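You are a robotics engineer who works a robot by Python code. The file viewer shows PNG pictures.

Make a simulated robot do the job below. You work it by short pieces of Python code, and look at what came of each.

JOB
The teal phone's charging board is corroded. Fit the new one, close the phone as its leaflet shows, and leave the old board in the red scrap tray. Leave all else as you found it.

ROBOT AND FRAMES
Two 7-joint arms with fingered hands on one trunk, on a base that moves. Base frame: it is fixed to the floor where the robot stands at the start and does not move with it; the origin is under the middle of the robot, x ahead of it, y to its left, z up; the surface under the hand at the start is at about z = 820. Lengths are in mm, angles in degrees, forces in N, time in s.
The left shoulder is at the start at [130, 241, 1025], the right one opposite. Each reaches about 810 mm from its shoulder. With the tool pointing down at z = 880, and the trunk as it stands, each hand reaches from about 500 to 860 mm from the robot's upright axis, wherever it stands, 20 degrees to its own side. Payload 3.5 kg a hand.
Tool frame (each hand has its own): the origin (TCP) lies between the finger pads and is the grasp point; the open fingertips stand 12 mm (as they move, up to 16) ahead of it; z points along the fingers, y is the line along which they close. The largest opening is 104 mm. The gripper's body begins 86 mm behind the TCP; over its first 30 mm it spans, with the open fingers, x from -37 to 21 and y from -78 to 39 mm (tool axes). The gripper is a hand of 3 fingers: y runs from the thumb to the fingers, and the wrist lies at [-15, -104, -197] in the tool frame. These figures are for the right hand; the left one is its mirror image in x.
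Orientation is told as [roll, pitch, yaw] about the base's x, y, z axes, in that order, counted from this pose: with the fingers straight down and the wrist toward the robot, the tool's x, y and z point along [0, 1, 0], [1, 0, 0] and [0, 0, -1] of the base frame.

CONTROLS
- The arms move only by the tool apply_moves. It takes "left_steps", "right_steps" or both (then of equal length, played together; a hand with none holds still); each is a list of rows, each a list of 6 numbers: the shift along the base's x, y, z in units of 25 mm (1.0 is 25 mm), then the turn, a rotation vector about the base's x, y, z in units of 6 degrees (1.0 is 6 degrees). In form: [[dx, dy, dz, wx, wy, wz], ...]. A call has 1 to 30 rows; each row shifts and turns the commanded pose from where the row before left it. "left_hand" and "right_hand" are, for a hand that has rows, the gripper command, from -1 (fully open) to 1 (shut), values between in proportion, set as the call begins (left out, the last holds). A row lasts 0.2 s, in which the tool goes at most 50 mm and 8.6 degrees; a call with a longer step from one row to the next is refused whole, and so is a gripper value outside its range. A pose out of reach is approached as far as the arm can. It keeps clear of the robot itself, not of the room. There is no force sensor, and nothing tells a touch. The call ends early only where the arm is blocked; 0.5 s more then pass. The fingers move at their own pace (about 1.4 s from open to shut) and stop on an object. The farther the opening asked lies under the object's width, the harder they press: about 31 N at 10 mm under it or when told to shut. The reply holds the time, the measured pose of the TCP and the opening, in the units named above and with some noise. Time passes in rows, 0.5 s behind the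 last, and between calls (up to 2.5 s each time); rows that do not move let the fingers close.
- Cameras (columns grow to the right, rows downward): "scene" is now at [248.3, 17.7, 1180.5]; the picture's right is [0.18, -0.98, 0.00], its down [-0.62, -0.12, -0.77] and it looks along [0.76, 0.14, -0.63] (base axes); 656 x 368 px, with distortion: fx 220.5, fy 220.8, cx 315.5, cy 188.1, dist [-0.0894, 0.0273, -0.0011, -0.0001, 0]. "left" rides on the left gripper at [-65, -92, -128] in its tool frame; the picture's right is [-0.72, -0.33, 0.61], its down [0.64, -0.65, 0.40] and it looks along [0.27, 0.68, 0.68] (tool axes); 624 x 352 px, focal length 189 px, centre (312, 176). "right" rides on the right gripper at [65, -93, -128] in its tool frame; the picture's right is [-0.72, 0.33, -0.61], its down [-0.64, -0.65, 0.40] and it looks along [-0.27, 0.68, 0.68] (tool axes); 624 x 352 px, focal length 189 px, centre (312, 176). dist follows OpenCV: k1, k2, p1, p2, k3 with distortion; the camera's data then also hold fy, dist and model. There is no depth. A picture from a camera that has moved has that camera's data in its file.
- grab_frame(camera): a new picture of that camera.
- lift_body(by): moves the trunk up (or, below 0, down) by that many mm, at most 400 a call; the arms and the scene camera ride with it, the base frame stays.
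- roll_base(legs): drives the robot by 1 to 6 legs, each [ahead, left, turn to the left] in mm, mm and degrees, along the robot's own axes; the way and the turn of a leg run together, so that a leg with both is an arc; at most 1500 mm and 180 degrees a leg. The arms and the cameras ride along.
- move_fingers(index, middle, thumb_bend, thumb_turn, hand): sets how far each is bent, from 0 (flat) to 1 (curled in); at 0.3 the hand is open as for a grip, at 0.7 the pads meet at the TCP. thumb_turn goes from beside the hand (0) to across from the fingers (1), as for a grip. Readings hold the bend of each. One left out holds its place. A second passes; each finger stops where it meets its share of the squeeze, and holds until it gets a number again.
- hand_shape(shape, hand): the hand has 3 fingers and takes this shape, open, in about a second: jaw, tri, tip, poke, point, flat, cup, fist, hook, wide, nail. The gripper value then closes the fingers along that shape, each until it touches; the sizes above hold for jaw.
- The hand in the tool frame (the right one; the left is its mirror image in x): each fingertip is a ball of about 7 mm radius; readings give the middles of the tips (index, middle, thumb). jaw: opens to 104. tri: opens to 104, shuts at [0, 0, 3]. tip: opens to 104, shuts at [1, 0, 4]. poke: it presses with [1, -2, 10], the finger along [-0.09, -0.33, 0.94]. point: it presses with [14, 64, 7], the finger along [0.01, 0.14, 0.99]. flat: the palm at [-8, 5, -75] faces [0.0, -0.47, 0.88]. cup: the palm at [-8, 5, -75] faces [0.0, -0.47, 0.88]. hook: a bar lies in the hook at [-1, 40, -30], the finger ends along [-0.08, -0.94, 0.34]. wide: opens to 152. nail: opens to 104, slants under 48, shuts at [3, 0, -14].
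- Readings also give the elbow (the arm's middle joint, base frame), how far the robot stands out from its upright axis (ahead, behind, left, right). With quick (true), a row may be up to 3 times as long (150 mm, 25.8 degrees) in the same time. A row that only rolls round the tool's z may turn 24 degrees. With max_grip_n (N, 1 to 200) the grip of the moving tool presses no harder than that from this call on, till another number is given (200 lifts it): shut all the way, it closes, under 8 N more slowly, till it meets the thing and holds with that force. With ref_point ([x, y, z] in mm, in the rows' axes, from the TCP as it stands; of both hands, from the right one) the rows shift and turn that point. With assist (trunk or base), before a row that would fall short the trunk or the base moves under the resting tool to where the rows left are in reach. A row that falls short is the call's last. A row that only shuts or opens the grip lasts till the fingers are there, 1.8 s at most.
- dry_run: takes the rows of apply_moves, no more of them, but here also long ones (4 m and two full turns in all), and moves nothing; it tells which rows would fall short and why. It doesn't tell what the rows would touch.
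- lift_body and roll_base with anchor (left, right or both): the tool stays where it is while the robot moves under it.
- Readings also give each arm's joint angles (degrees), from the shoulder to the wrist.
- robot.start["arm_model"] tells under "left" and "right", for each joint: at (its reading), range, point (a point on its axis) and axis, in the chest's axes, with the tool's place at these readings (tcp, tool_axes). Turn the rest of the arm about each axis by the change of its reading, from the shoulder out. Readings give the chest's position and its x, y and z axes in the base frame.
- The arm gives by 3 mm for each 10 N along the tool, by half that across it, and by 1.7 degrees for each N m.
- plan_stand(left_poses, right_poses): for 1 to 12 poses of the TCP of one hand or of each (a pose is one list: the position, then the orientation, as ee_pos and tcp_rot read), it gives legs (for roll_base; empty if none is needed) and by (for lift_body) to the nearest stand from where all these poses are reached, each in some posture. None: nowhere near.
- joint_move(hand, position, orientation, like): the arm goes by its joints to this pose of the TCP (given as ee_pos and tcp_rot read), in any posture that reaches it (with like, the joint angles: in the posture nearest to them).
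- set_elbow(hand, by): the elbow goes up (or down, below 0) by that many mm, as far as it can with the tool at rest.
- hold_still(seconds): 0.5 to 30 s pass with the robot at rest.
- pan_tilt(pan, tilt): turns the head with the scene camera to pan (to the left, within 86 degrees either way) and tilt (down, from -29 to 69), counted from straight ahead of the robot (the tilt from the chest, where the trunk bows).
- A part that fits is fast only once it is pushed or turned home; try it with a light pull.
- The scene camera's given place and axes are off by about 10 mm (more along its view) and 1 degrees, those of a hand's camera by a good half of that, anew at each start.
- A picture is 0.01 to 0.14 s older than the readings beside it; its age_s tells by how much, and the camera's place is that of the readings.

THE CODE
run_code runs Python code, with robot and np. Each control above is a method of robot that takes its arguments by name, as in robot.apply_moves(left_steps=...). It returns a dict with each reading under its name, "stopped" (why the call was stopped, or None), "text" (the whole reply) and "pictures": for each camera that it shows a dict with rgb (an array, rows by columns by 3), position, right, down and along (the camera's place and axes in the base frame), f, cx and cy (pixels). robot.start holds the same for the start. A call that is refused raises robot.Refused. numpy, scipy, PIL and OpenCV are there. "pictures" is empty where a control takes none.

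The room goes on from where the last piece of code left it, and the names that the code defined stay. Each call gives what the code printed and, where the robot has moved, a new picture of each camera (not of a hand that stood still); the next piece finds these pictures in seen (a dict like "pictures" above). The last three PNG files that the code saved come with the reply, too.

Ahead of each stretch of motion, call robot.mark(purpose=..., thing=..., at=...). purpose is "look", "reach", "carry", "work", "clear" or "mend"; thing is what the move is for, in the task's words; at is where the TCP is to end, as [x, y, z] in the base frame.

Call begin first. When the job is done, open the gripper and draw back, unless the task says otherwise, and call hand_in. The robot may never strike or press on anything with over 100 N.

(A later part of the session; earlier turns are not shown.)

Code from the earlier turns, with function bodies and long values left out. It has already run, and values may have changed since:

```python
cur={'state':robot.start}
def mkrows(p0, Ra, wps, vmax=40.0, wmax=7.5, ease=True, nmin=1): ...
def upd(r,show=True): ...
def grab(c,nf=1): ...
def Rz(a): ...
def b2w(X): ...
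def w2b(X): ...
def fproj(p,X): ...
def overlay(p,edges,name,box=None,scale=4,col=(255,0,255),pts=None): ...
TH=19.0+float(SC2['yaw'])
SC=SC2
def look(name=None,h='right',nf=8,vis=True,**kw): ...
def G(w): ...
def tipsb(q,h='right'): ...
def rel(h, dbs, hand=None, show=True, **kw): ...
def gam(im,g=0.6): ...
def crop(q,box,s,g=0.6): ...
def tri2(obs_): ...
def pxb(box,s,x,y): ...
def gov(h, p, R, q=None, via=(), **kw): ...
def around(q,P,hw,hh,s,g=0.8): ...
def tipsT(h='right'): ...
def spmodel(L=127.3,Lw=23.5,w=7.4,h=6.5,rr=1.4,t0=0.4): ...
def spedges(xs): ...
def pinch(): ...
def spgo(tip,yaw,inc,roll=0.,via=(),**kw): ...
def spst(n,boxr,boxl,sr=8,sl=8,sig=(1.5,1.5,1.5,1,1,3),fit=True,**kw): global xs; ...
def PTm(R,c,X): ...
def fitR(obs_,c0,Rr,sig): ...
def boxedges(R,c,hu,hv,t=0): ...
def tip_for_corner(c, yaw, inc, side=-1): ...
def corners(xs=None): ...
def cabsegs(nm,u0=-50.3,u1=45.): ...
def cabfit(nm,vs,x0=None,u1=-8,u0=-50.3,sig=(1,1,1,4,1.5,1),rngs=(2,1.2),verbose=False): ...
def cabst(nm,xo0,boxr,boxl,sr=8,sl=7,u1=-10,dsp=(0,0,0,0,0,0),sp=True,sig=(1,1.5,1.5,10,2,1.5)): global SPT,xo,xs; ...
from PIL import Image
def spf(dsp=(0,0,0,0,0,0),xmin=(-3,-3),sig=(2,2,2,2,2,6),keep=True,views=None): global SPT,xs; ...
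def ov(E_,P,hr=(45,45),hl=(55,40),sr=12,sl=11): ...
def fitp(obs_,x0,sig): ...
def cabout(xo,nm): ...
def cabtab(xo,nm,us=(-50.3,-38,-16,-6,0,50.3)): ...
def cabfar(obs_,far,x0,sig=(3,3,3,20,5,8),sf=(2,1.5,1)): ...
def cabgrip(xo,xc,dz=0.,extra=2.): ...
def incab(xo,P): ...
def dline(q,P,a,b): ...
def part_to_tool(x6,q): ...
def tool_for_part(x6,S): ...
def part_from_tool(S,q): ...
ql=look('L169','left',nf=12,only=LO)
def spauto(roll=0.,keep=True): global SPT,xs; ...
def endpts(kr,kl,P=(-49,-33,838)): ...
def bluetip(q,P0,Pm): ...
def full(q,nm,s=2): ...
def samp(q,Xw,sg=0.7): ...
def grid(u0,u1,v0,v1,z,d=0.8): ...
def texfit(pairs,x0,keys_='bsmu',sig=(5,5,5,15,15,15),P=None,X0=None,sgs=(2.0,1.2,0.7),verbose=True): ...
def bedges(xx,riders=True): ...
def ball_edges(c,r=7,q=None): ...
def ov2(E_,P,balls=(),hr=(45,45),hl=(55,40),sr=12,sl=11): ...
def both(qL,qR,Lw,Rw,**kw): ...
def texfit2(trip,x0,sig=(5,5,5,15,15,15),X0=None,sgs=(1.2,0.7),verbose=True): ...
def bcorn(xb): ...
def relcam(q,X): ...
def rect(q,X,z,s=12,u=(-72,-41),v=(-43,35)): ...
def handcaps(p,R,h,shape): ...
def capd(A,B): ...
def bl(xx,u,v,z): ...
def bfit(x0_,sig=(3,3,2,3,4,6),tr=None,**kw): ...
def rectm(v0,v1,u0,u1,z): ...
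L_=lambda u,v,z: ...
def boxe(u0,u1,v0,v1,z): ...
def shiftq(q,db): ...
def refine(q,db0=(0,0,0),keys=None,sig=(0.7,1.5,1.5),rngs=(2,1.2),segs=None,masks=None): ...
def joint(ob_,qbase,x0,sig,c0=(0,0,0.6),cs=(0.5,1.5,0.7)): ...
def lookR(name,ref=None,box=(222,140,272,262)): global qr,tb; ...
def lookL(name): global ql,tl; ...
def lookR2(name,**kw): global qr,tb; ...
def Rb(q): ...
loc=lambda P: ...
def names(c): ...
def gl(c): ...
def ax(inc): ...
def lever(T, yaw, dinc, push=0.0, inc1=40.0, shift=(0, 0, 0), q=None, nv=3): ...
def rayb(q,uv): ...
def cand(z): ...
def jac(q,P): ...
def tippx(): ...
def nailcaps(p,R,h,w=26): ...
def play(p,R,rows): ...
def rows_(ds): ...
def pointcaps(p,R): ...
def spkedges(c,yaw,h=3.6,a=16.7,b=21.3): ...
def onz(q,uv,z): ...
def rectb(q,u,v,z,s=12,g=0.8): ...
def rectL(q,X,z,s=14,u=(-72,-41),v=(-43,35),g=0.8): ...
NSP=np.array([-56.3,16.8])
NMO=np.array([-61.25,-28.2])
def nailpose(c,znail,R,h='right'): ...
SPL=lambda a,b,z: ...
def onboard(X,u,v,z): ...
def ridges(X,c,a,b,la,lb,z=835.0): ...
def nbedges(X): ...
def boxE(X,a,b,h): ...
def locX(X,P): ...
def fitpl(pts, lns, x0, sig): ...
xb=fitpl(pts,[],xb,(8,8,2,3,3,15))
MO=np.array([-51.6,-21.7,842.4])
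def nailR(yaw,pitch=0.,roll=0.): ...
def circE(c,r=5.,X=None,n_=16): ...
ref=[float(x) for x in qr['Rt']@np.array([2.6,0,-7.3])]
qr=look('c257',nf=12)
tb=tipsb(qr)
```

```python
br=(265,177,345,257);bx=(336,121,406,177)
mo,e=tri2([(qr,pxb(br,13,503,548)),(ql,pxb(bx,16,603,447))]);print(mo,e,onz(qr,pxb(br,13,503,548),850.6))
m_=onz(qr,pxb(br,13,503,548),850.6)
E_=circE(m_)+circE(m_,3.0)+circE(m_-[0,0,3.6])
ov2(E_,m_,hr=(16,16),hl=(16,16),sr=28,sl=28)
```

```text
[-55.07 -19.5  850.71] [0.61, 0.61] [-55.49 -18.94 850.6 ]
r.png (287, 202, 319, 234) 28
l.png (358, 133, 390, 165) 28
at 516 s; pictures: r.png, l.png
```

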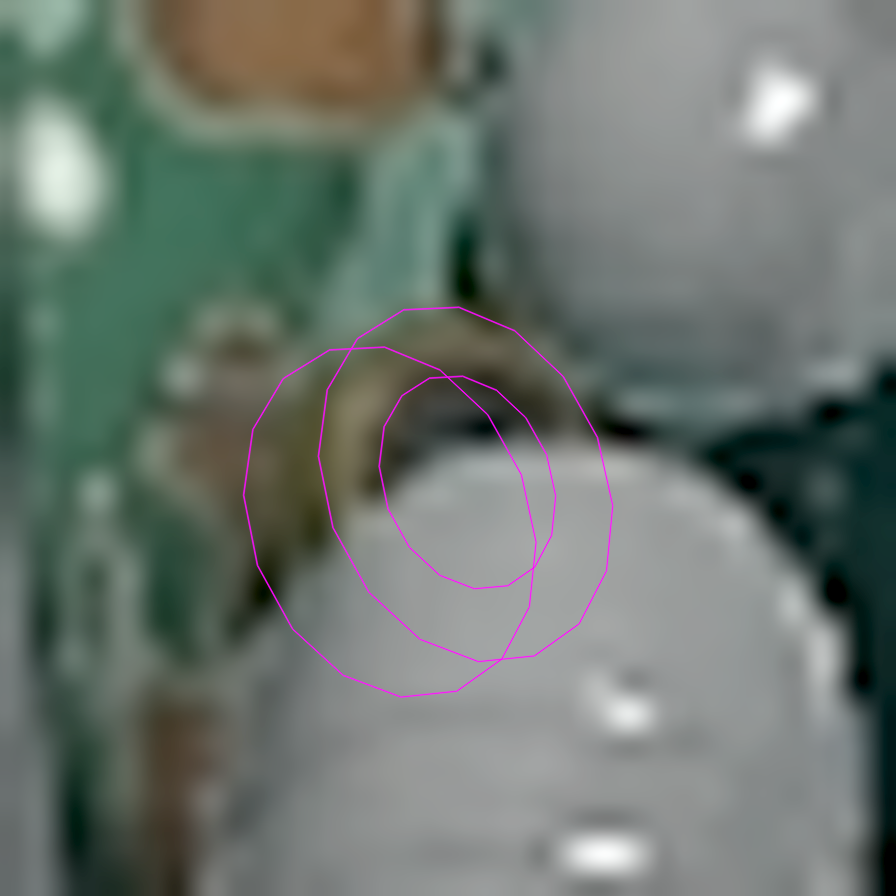

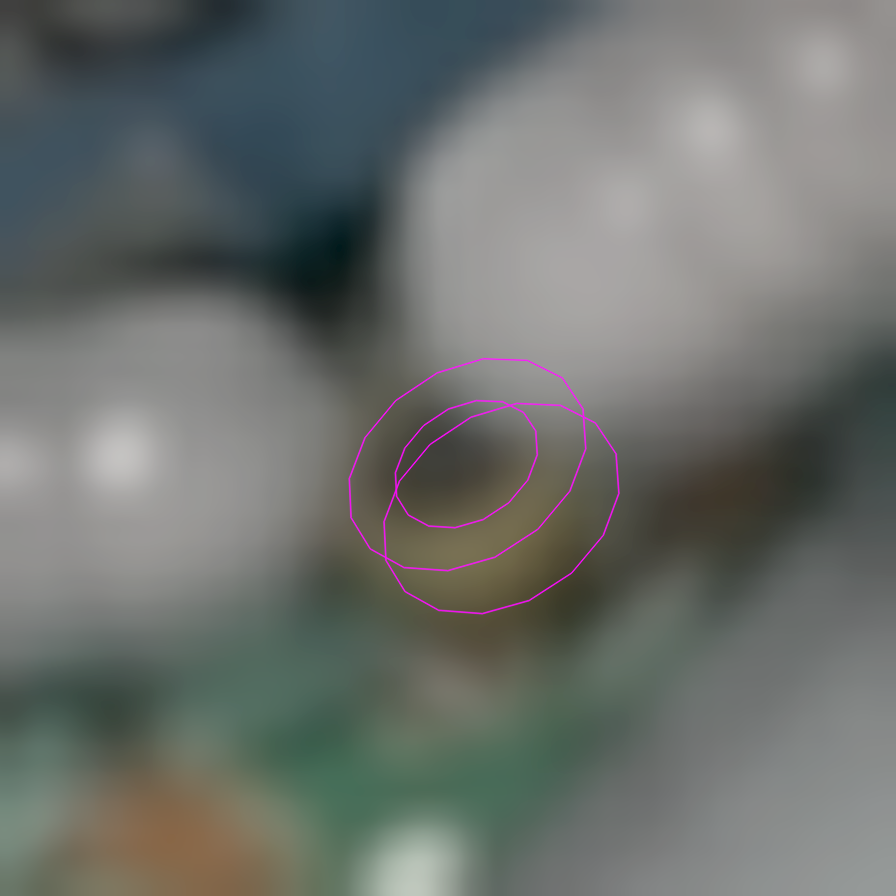

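```python
SM=part_to_tool(np.array([-55.25,-19.1,850.6,0,0,0]),qr)
xh=np.array([8.0,-102.9,836.1,0,0,-0.3])
x_t=np.array([*bl(xh,*NMO,837.1+4.0),0,0,24.]);pt,Rt_=tool_for_part(x_t,SM);print(w2b(pt))
r=gov('right',pt,Rt_,q=qr,via=[(qr['tcp']+Rz(TH)@np.array([3,-8,16.]),qr['Rt']),(pt+Rz(TH)@np.array([-5,15,22.]),Rt_)],vmax=18,wmax=6,max_grip_n=3,mark=('carry','vibration motor'))
qr=look('c258',nf=16);lookL('L258');xm=part_from_tool(SM,qr);print(xm.round(1),locX(xh,xm[:3]),cur['state']['right_width'])
E_=circE(xm[:3])+circE(xm[:3],3.0)+nbedges(xh)
ov2(E_,bl(xh,-58,-18,835),hr=(32,32),hl=(25,25),sr=16,sl=20)
```

```text
[   9.63 -130.01  833.96]
t 518.5 [   8.52 -132.41  835.8 ] [0.2, -2.4, 37.4] w 3.2 [[3.6, 7.3, -13.3], [-7.5, -4.1, -53.8], [3.4, -12.4, -15.3]] [0.75, 0.98, 0.5, 1.0]
   lines 194 patches ['scrNR', 'blue', 'dark', 'pcb', 'bLi', 'binp'] ph [0.75 0.31 0.06] sd [0.11 0.07 0.08]
look c258 tcp(b) [   9.12 -131.81  836.62] rpy [ 0.15 -2.3  18.1 ] | cam [   9.28 -132.18  835.92] | read [   8.52 -132.41  835.8 ] d [-0.22  0.17  0.74  0.05  0.02  0.01]
   lines 96 patches ['lab', 'scrNL', 'scrNR', 'tph_nr', 'blue', 'pcb', 'bLi', 'byel'] ph [0.33 0.08 0.05] sd [0.22 0.21 0.32]
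look L258 tcp(b) [ -5.43  59.17 903.23] rpy [ -0.09  -0.06 -69.74] | cam [ -3.69  59.76 902.3 ] | read [ -6.73  60.5  902.1 ] d [-1.46 -1.17  0.93 -0.03  0.01  0.05]
[   3.2 -128.7  846.3   -0.1   -0.2   23.8] [-61.77 -29.98 843.73] 3.2
r.png (258, 175, 322, 239) 16
l.png (301, 100, 351, 150) 20
at 518 s; pictures: scene, right, r.png, l.png
```

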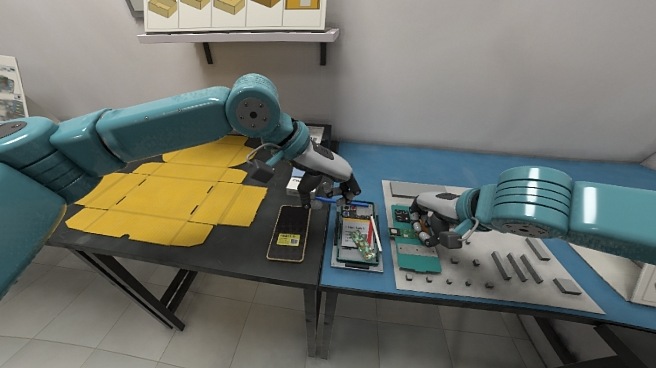

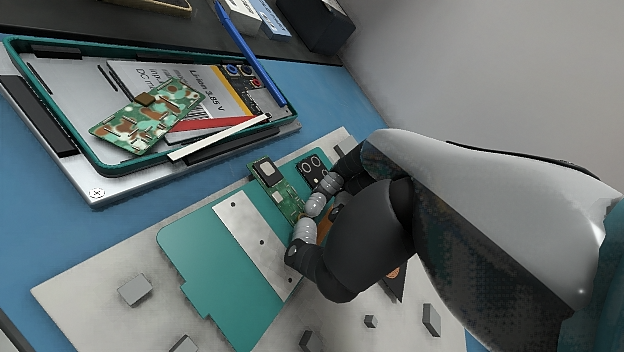

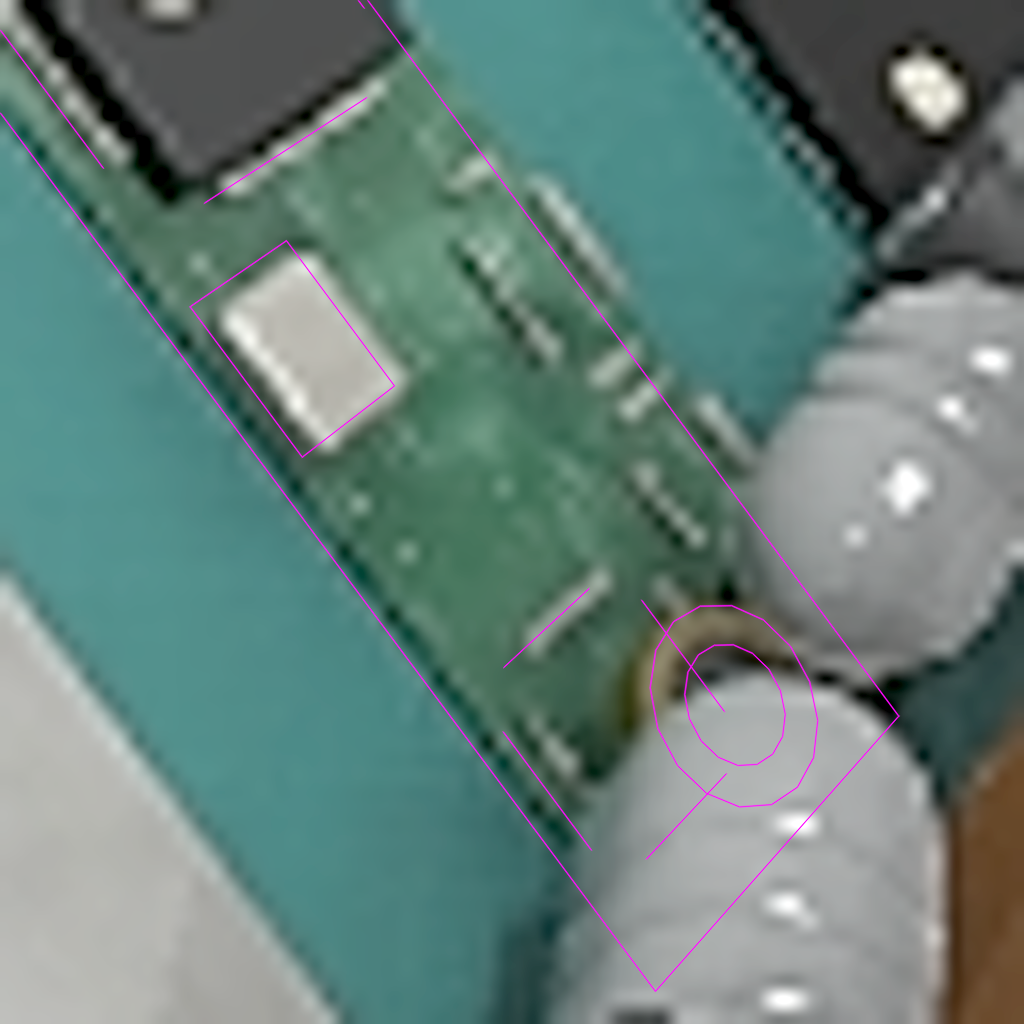

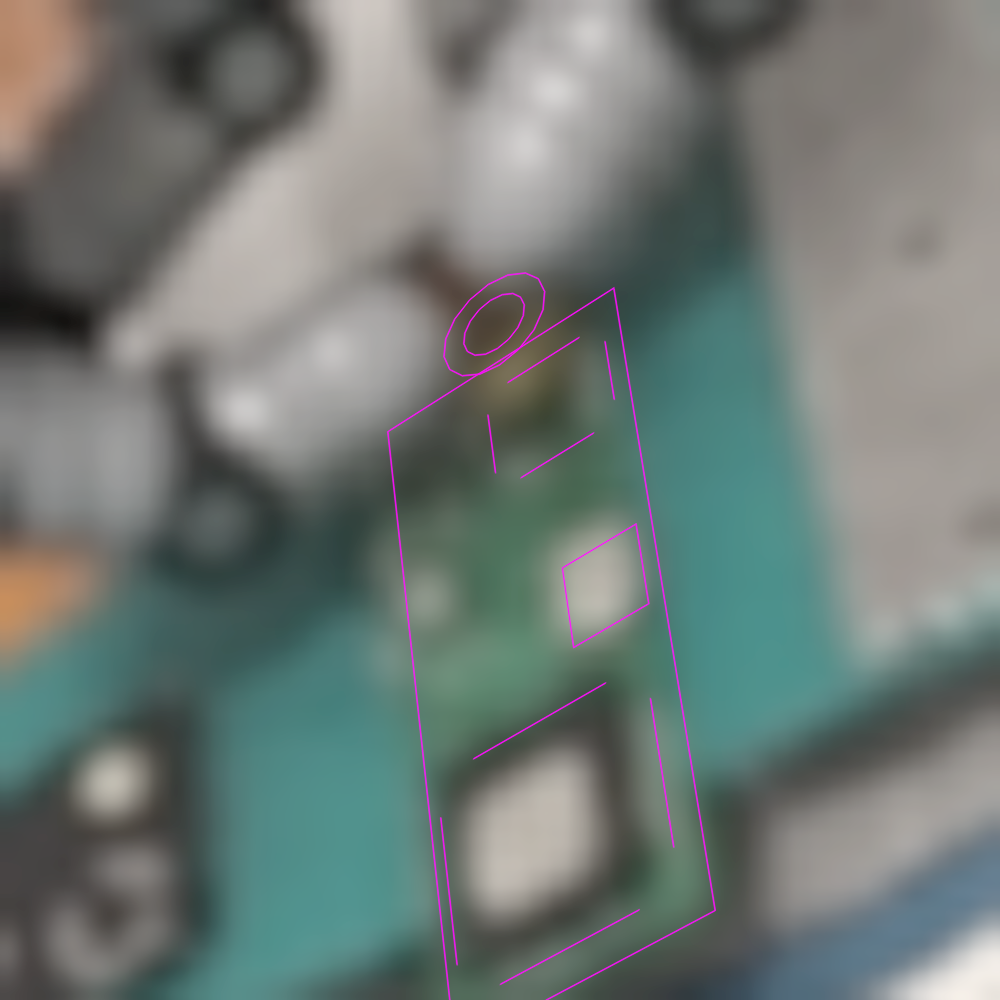

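```python
br=(258,175,322,239)
pts=[(qr,pxb(br,16,567,614),L_(NMO[0],NMO[1]+5.9,834.6)),(qr,pxb(br,16,303,140),L_(NSP[0],NSP[1]-11.9,834.6))]
lns=[(qr,pxb(br,16,553,745),L_(NMO[0]-5.9,-24,834.6),L_(NMO[0]-5.9,-32,834.6)),(qr,pxb(br,16,90,110),L_(NSP[0]-9.9,10,834.6),L_(NSP[0]-9.9,24,834.6)),(qr,pxb(br,16,665,595),L_(NMO[0]+5.9,-24,834.6),L_(NMO[0]+5.9,-32,834.6))]
xh=fitpl(pts,lns,xh,(3,3,0.3,0.1,0.1,3))
x_t=np.array([*bl(xh,*NMO,837.1+2.0),0,0,24.]);pt,Rt_=tool_for_part(x_t,SM);print(w2b(pt)-w2b(qr['tcp']))
r=gov('right',pt,Rt_,q=qr,vmax=2,wmax=2,mark=('carry','vibration motor'))
qr=look('c259',nf=16);lookL('L259');xm=part_from_tool(SM,qr);print(xm.round(1),locX(xh,xm[:3]),cur['state']['right_width'])
E_=circE(xm[:3])+circE(xm[:3]-[0,0,3.6])+nbedges(xh)
_,box=around(qr,bl(xh,-60,-24,835),18,18,1);print(box)
Image.fromarray(np.hstack([gam(overlay(qr,E_,None,box,21),0.7),crop(qr,box,21,0.55)])).save('r.png')
```

```text
fit [   9.77 -103.06  836.11    0.      0.01    0.23] res [ 0.  -0.2  0.2 -0.   0.3 -0.2 -0.2]
[ 2.5   1.61 -4.65]
t 519.5 [  12.01 -129.39  831.1 ] [0.1, -2.4, 37.4] w 3.3 [[4.8, 7.0, -14.5], [-7.5, -4.1, -53.8], [1.6, -12.7, -15.6]] [0.75, 0.98, 0.5, 1.0]
   lines 185 patches ['scrNR', 'blue', 'dark', 'bLi', 'binp'] ph [0.65 0.33 0.02] sd [0.11 0.08 0.1 ]
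look c259 tcp(b) [  12.34 -129.22  831.4 ] rpy [ 0.11 -2.44 18.09] | cam [  12.07 -128.67  831.49] | read [  12.01 -129.39  831.1 ] d [ 0.47 -0.41 -0.07  0.01  0.01 -0.02]
   lines 96 patches ['lab', 'scrNL', 'scrNR', 'tph_nr', 'blue', 'pcb', 'bLi', 'byel'] ph [0.27 0.06 0.05] sd [0.22 0.21 0.31]
look L259 tcp(b) [ -5.52  59.12 903.3 ] rpy [ -0.07  -0.06 -69.76] | cam [ -3.8   59.69 902.31] | read [ -6.86  60.44 902.2 ] d [-1.45 -1.15  0.98 -0.03  0.01  0.05]
[   6.4 -126.1  841.1   -0.2   -0.3   23.7] [-60.57 -27.19 838.49] 3.3
(280, 198, 316, 234)
at 520 s; pictures: scene, right, r.png
```

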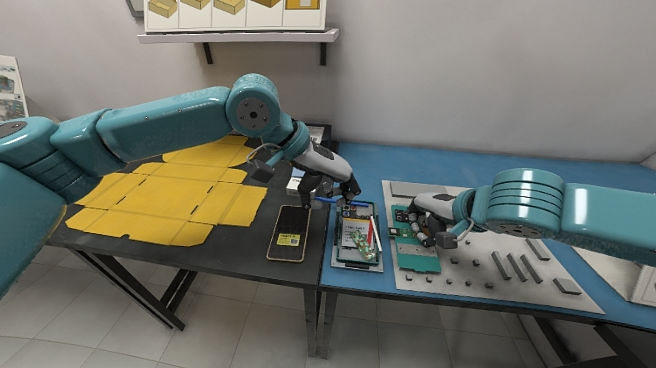

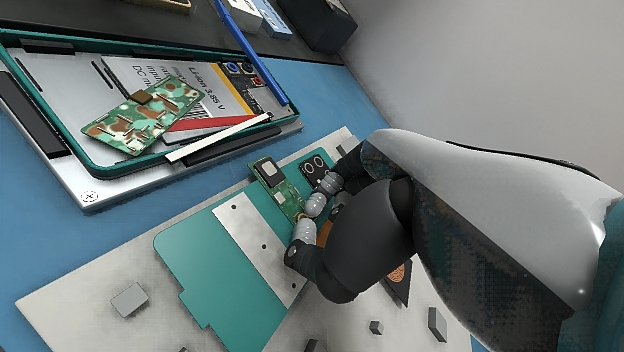

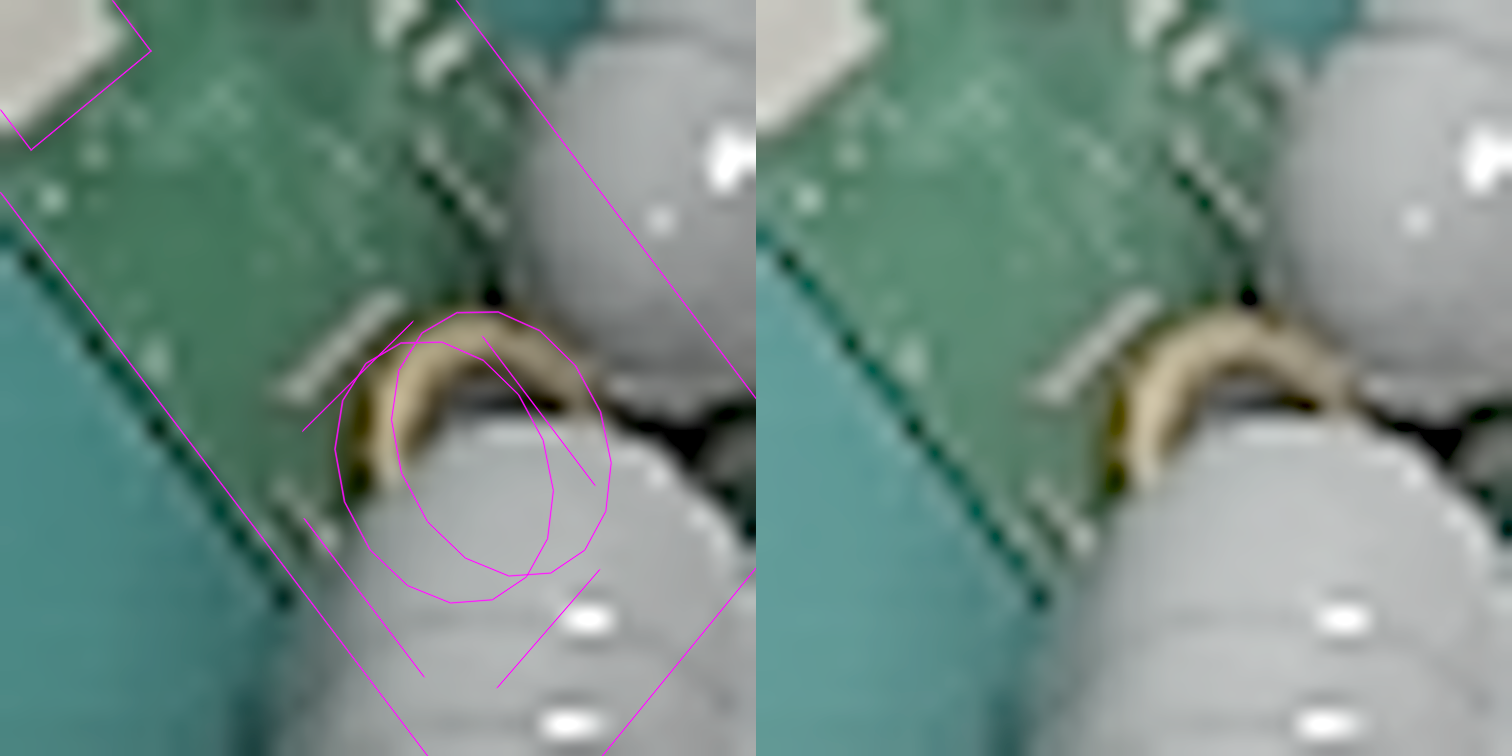

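```python
robot.mark(purpose='carry',thing='vibration motor',at=[float(x) for x in qr['tcp']+Rz(TH)@np.array([-0.6,0.1,-1.0])])
rel('right',[(-0.7,0.1,-0.4),(0,0,-0.6)])
rel('right',[(0,0,0)],hand=G(13))
robot.mark(purpose='reach',thing='vibration motor',at=[float(x) for x in qr['tcp']+np.array([0,0,5.])])
rel('right',[(0,0,2),(0,0,2),(0,0,2)])
qr=look('c260',nf=16);tb=tipsb(qr);print(tb.round(1))
mt=bl(xh,*NMO,837.1);E_=circE(mt)+circE(mt-[0,0,3.6])+nbedges(xh)
_,box=around(qr,bl(xh,-60,-24,835),18,18,1);print(box)
Image.fromarray(np.hstack([gam(overlay(qr,E_,None,box,21),0.7),crop(qr,box,21,0.55)])).save('r.png')
```

```text
t 520.1 stop None [  10.78 -128.97  828.4 ] [0.1, -2.5, 37.3] w 3.6 [[4.8, 7.0, -14.5], [-7.5, -4.1, -53.8], [1.6, -12.7, -15.6]]
t 521.4 stop None [  12.36 -127.19  828.7 ] [0.2, -2.5, 37.3] w 14.2 [[3.2, 12.7, -14.1], [-7.5, -4.1, -53.8], [2.8, -17.4, -14.8]]
t 522.5 stop None [  11.77 -128.57  832.1 ] [0.1, -2.4, 37.3] w 12.8 [[3.3, 14.1, -12.9], [-7.8, -4.0, -50.1], [2.2, -15.2, -14.7]]
   lines 185 patches ['scrNR', 'blue', 'dark', 'bLi', 'binp'] ph [ 0.3   0.19 -0.04] sd [0.1  0.08 0.1 ]
look c260 tcp(b) [  11.51 -127.89  833.36] rpy [ 0.04 -2.49 18.09] | cam [  11.46 -129.    834.29] | read [  11.77 -128.57  832.1 ] d [-0.34  0.77 -0.96  0.07 -0.01  0.08]
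[[  23.3 -120.6  846.9]
 [   8.1 -137.2  883.2]
 [  -4.2 -130.7  847.4]]
(280, 199, 316, 235)
at 522 s; pictures: scene, right, r.png
```

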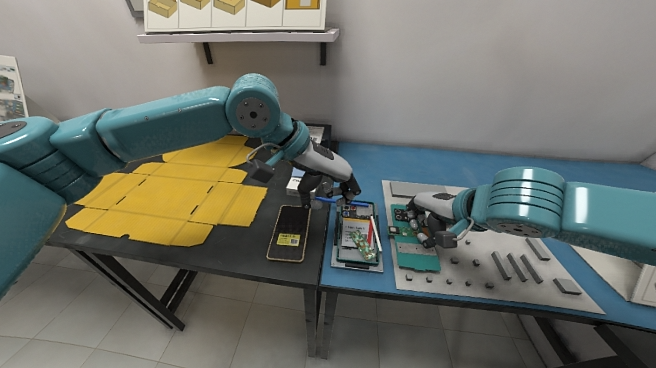

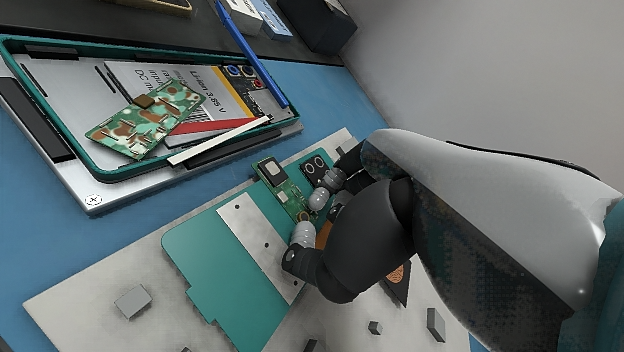

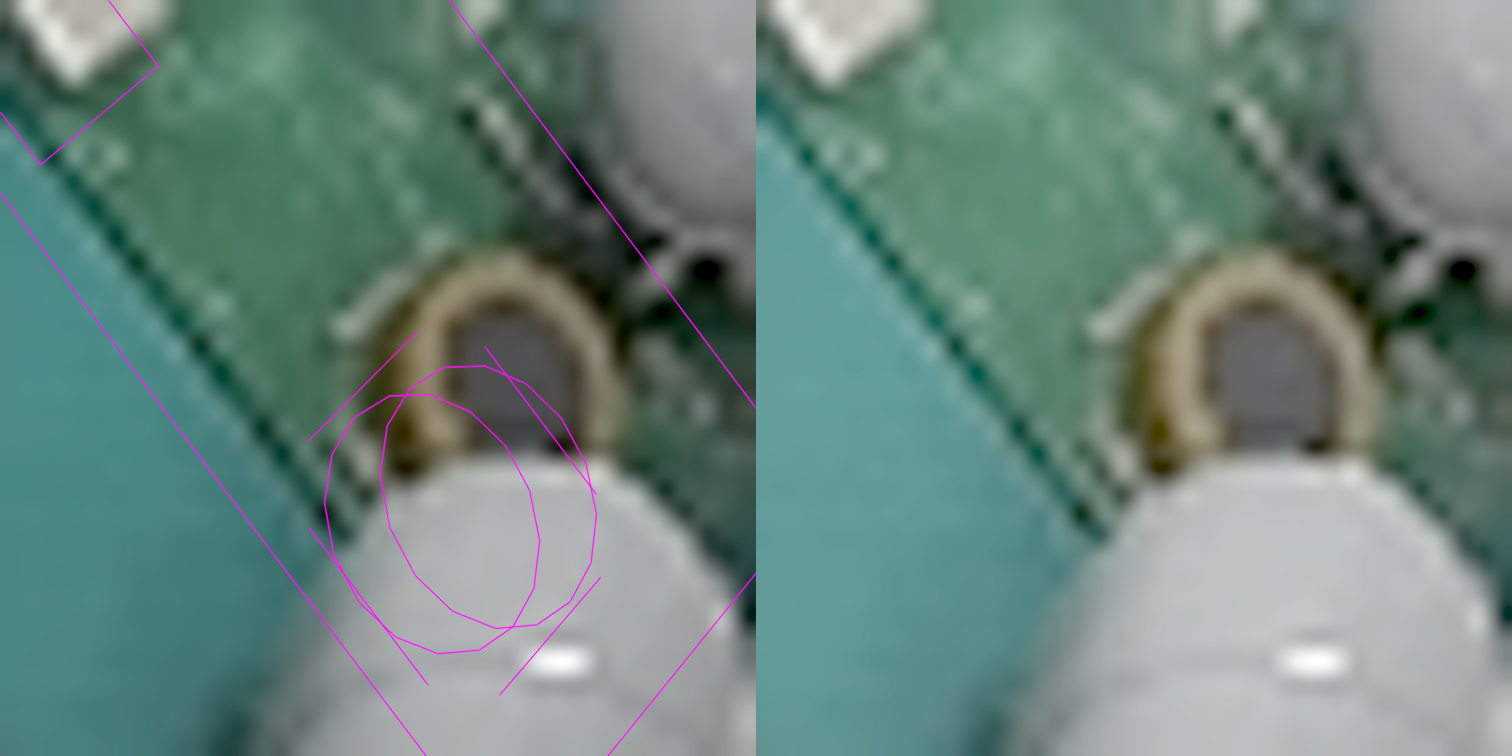

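```python
mt=onz(qr,pxb(box,21,513,380),839.7);print(mt)
e18=np.array([np.cos(np.radians(18)),np.sin(np.radians(18)),0])
Rp=nailR(18,0.0)
ball=mt+e18*3.0+[0,0,7.2+2.5]
ph=b2w(ball)-Rp@np.array([4.0,5.5,-13.5])
robot.mark(purpose='reach',thing='vibration motor',at=[float(x) for x in ph])
rel('right',[(0,0,3.0)],show=False)
rows=mkrows(qr['tcp']+np.array([0,0,3.0]),qr['Rt'],[(ph,Rp)],1.5,2);r=upd(robot.apply_moves(right_steps=rows,right_hand=G(1),max_grip_n=8),False)
qr=look('c261',nf=12);lookL('L261');tb=tipsb(qr);print(tb.round(1),cur['state']['right_fingertips'])
ov2(circE(mt),mt,balls=[tb[0],tb[2]],hr=(50,50),hl=(35,30),sr=10,sl=15)
```

```text
[   9.94 -124.76  839.7 ]
   lines 197 patches ['scrNR', 'blue', 'red', 'dark', 'bLi', 'binp', 'byel'] ph [ 0.49  0.26 -0.03] sd [0.11 0.07 0.08]
look c261 tcp(b) [   8.66 -129.01  837.29] rpy [ 0.09  0.28 18.34] | cam [   8.83 -129.16  837.92] | read [   8.88 -128.94  837.  ] d [-0.12 -0.23 -0.57  0.07  0.04  0.09]
   lines 96 patches ['lab', 'scrNL', 'scrNR', 'tph_nr', 'blue', 'pcb', 'bLi'] ph [ 0.36 -0.02  0.07] sd [0.22 0.21 0.32]
look L261 tcp(b) [ -5.4   59.24 903.31] rpy [ -0.08  -0.06 -69.76] | cam [ -3.71  59.67 902.4 ] | read [ -6.73  60.5  902.2 ] d [-1.46 -0.99  0.91 -0.03  0.01  0.05]
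[[  12.7 -123.2  850.5]
 [   7.7 -138.1  884.7]
 [   1.4 -129.8  852.1]] [[4.3, 5.6, -13.2], [-8.2, -4.0, -47.4], [1.6, -7.2, -14.8]]
r.png (252, 165, 352, 265) 10
l.png (289, 91, 359, 151) 15
at 524 s; pictures: scene, right, r.png, l.png
```

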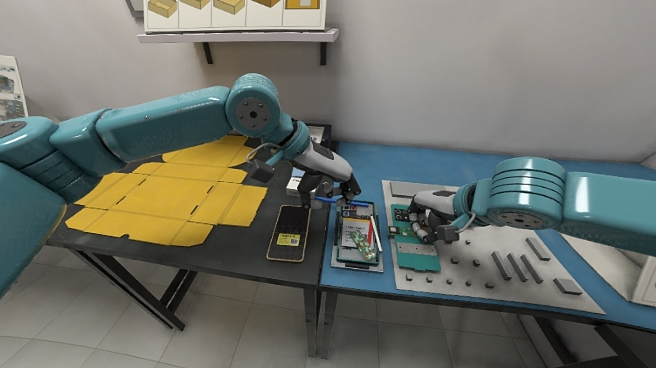

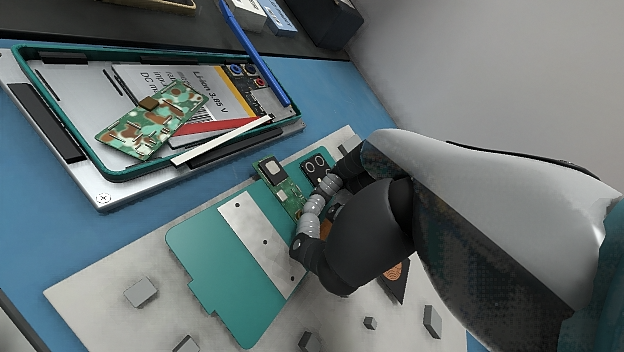

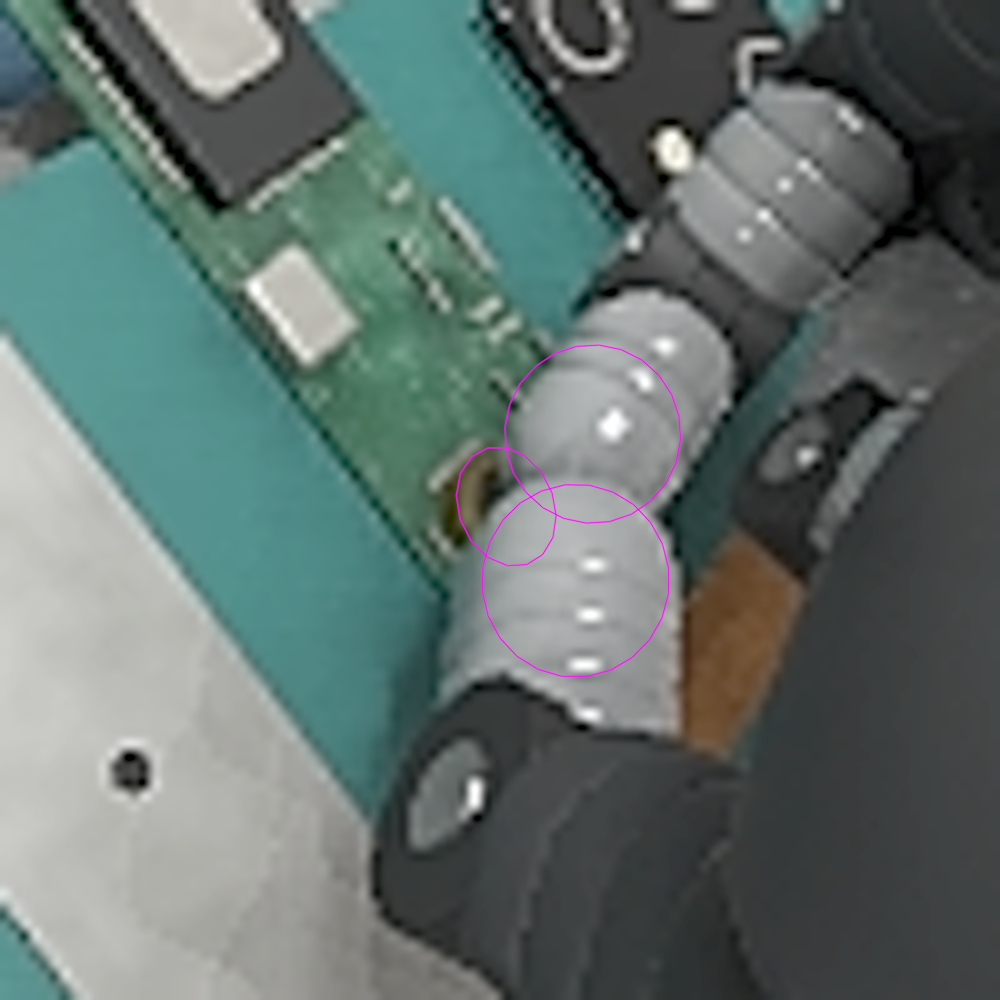

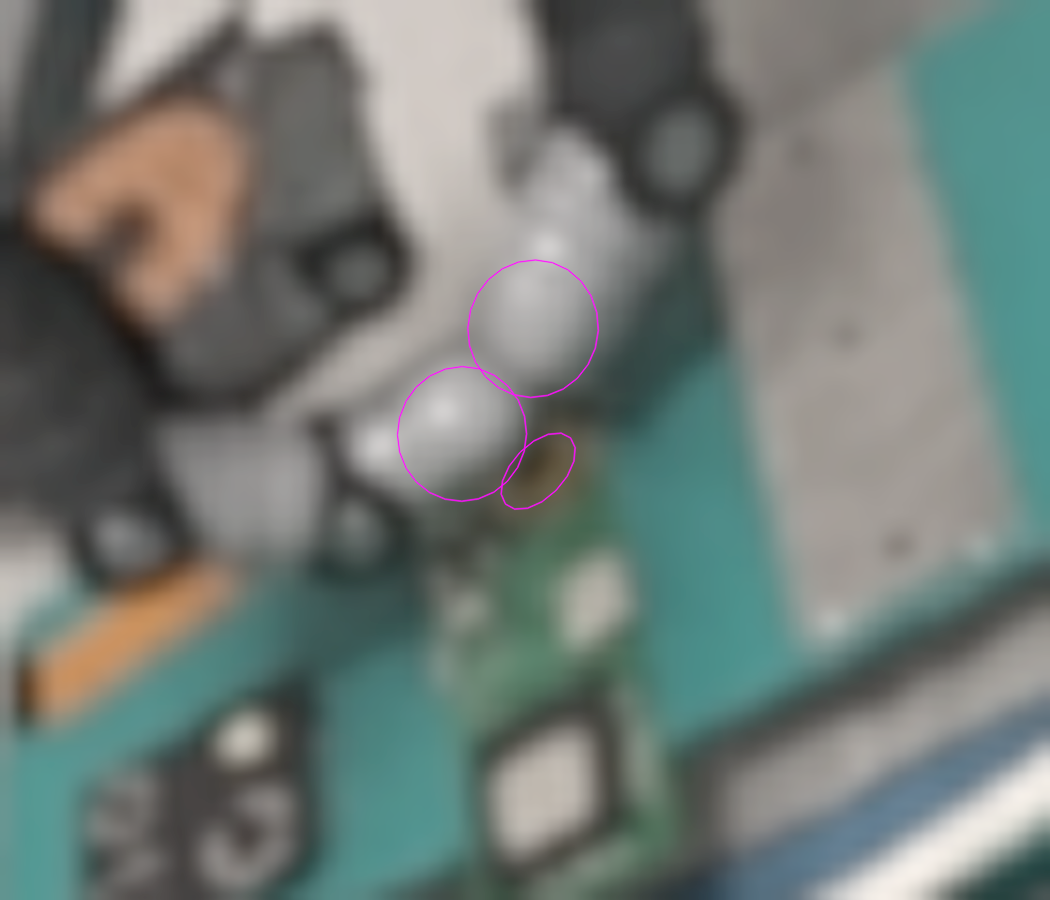

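```python
robot.mark(purpose='work',thing='vibration motor',at=[float(x) for x in qr['tcp']-np.array([0,0,5.])])
rel('right',[(0,-0.3,-2.0),(0,-0.2,-1.8),(0,0,-1.4),(0,0,-1.2),(0,0,-1.0)])
qr=look('c262',nf=12);tb=tipsb(qr);print(tb.round(1),cur['state']['right_fingertips'])
ov2(circE(mt),mt,balls=[tb[0],tb[2]],hr=(50,50),hl=(35,30),sr=10,sl=15)
```

```text
t 525.6 stop None [   8.22 -130.83  830.8 ] [0.0, 0.0, 37.6] w 0.1 [[4.1, 3.6, -14.8], [-7.6, -2.7, -57.8], [3.1, -5.9, -16.4]]
   lines 195 patches ['scrNR', 'blue', 'red', 'dark', 'pcb', 'bLi', 'binp'] ph [0.52 0.3  0.03] sd [0.11 0.07 0.09]
look c262 tcp(b) [   9.03 -129.5   831.76] rpy [ 0.08  0.02 18.4 ] | cam [   8.06 -130.09  830.78] | read [   8.22 -130.83  830.8 ] d [0.75 0.67 0.99 0.07 0.01 0.04]
[[  11.2 -124.5  846.6]
 [   8.9 -137.6  889.5]
 [   2.5 -128.4  848.2]] [[4.1, 3.6, -14.8], [-7.6, -2.7, -57.8], [3.1, -5.9, -16.4]]
r.png (255, 162, 355, 262) 10
l.png (289, 91, 359, 151) 15
at 526 s; pictures: scene, right, r.png, l.png
```

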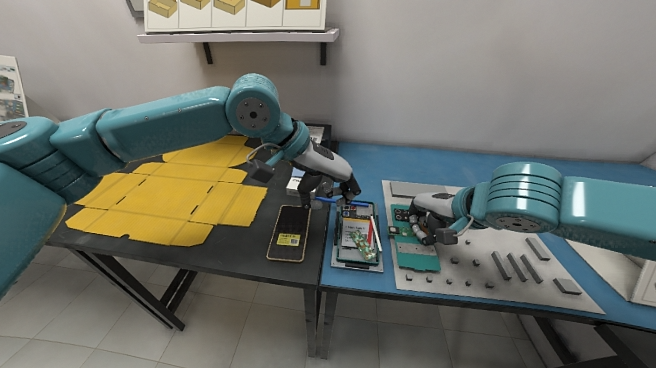

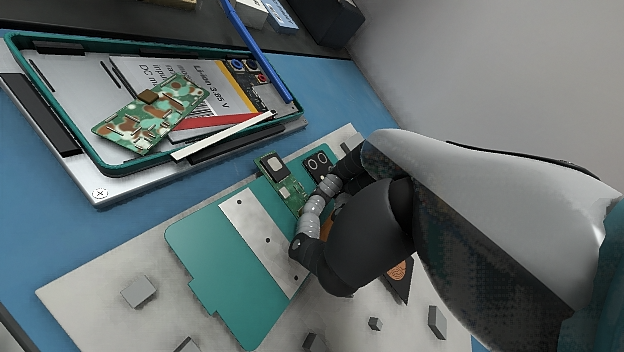

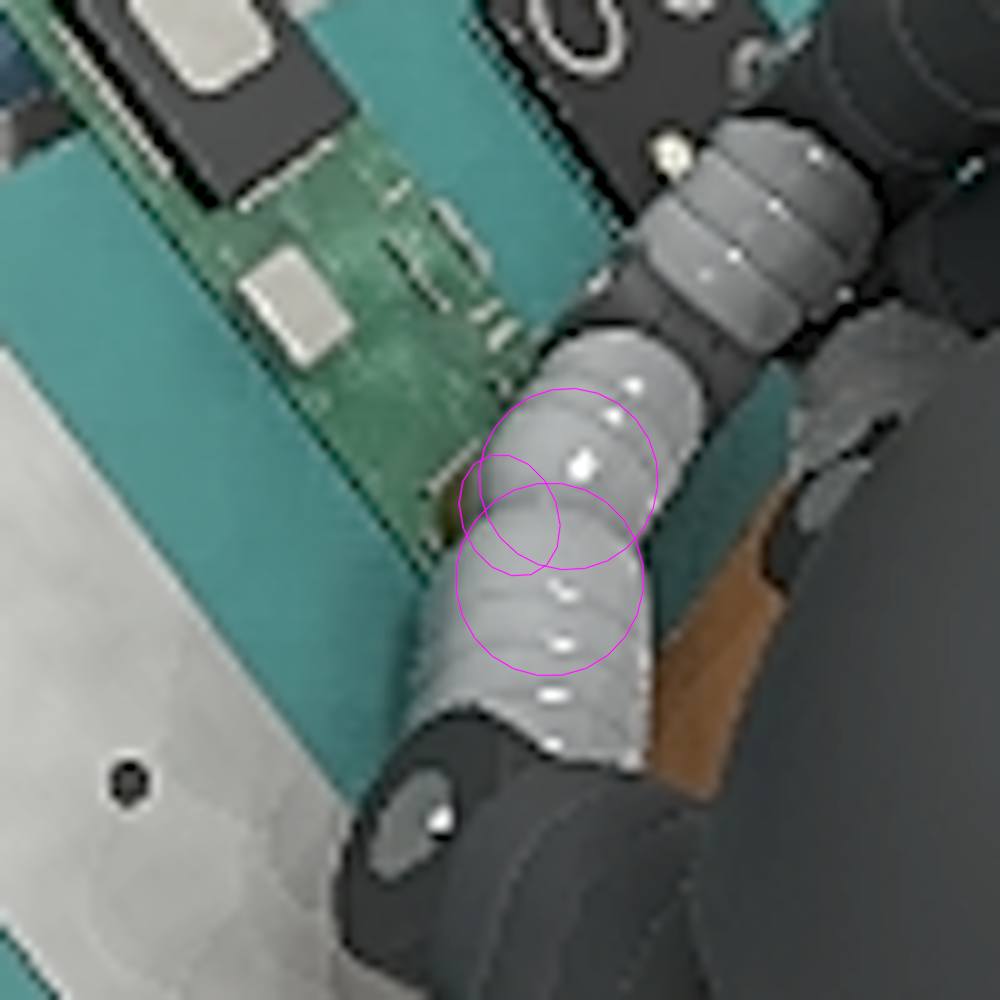

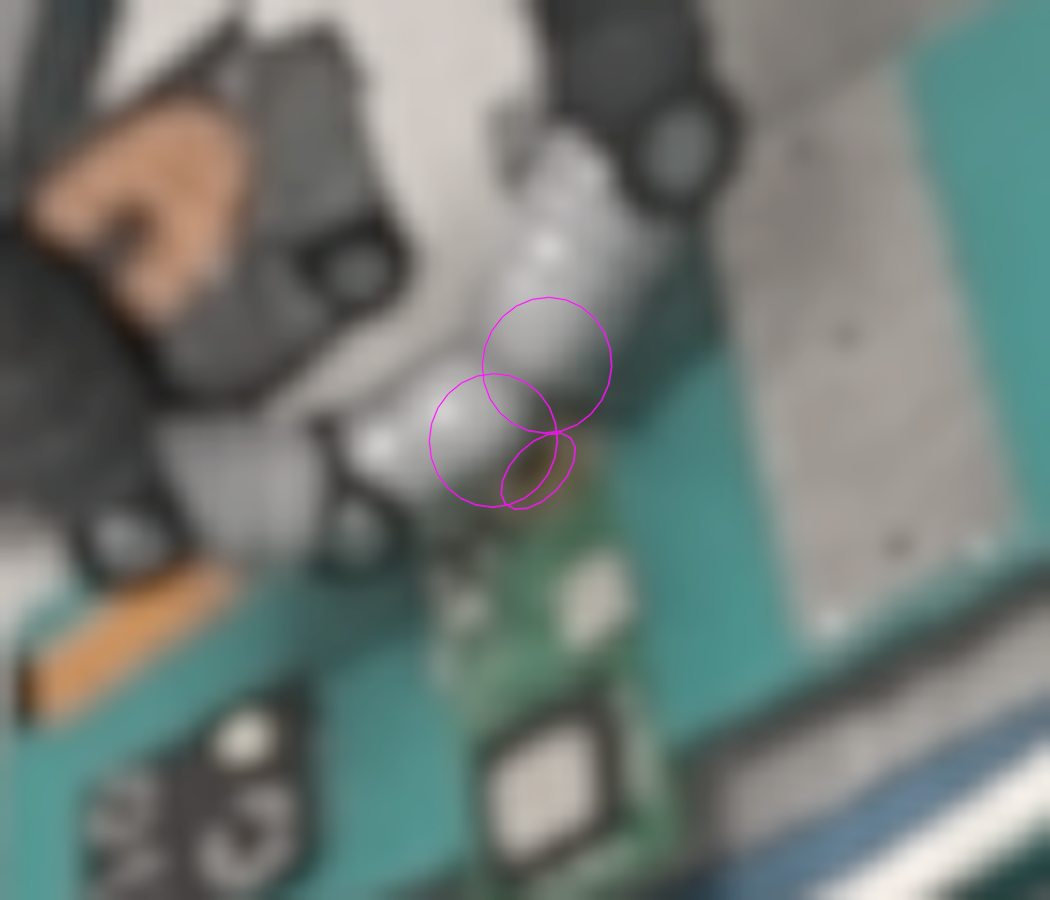

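```python
rel('right',[(0,0,-0.9),(0,0,-0.8)])
qr=look('c263',nf=12)
box=(80,62,220,182);Image.fromarray(gam(overlay(qr,nbedges(xb),None,box,8),0.7)).save('r.png')
pS=grab('scene',8);Image.fromarray(crop(pS,(490,165,580,225),12,0.8)).save('s.png')
uv=fproj(ql,b2w(np.array([[195,-465,830.]])))[0].astype(int);print(uv);Image.fromarray(crop(ql,(uv[0]-30,uv[1]-30,uv[0]+30,uv[1]+30),15,0.8)).save('l.png')
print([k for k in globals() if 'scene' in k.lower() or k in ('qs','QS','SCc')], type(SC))
```

```text
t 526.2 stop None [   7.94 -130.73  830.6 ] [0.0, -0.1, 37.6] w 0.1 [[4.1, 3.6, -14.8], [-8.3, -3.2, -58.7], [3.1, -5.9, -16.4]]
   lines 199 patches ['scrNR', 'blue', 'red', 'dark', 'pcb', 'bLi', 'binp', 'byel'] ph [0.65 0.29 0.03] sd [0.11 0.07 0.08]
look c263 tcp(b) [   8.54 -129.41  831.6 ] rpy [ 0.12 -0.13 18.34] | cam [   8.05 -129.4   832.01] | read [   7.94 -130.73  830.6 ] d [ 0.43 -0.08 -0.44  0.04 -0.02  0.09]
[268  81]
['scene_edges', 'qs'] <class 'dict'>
at 527 s; pictures: scene, r.png, s.png, l.png
```

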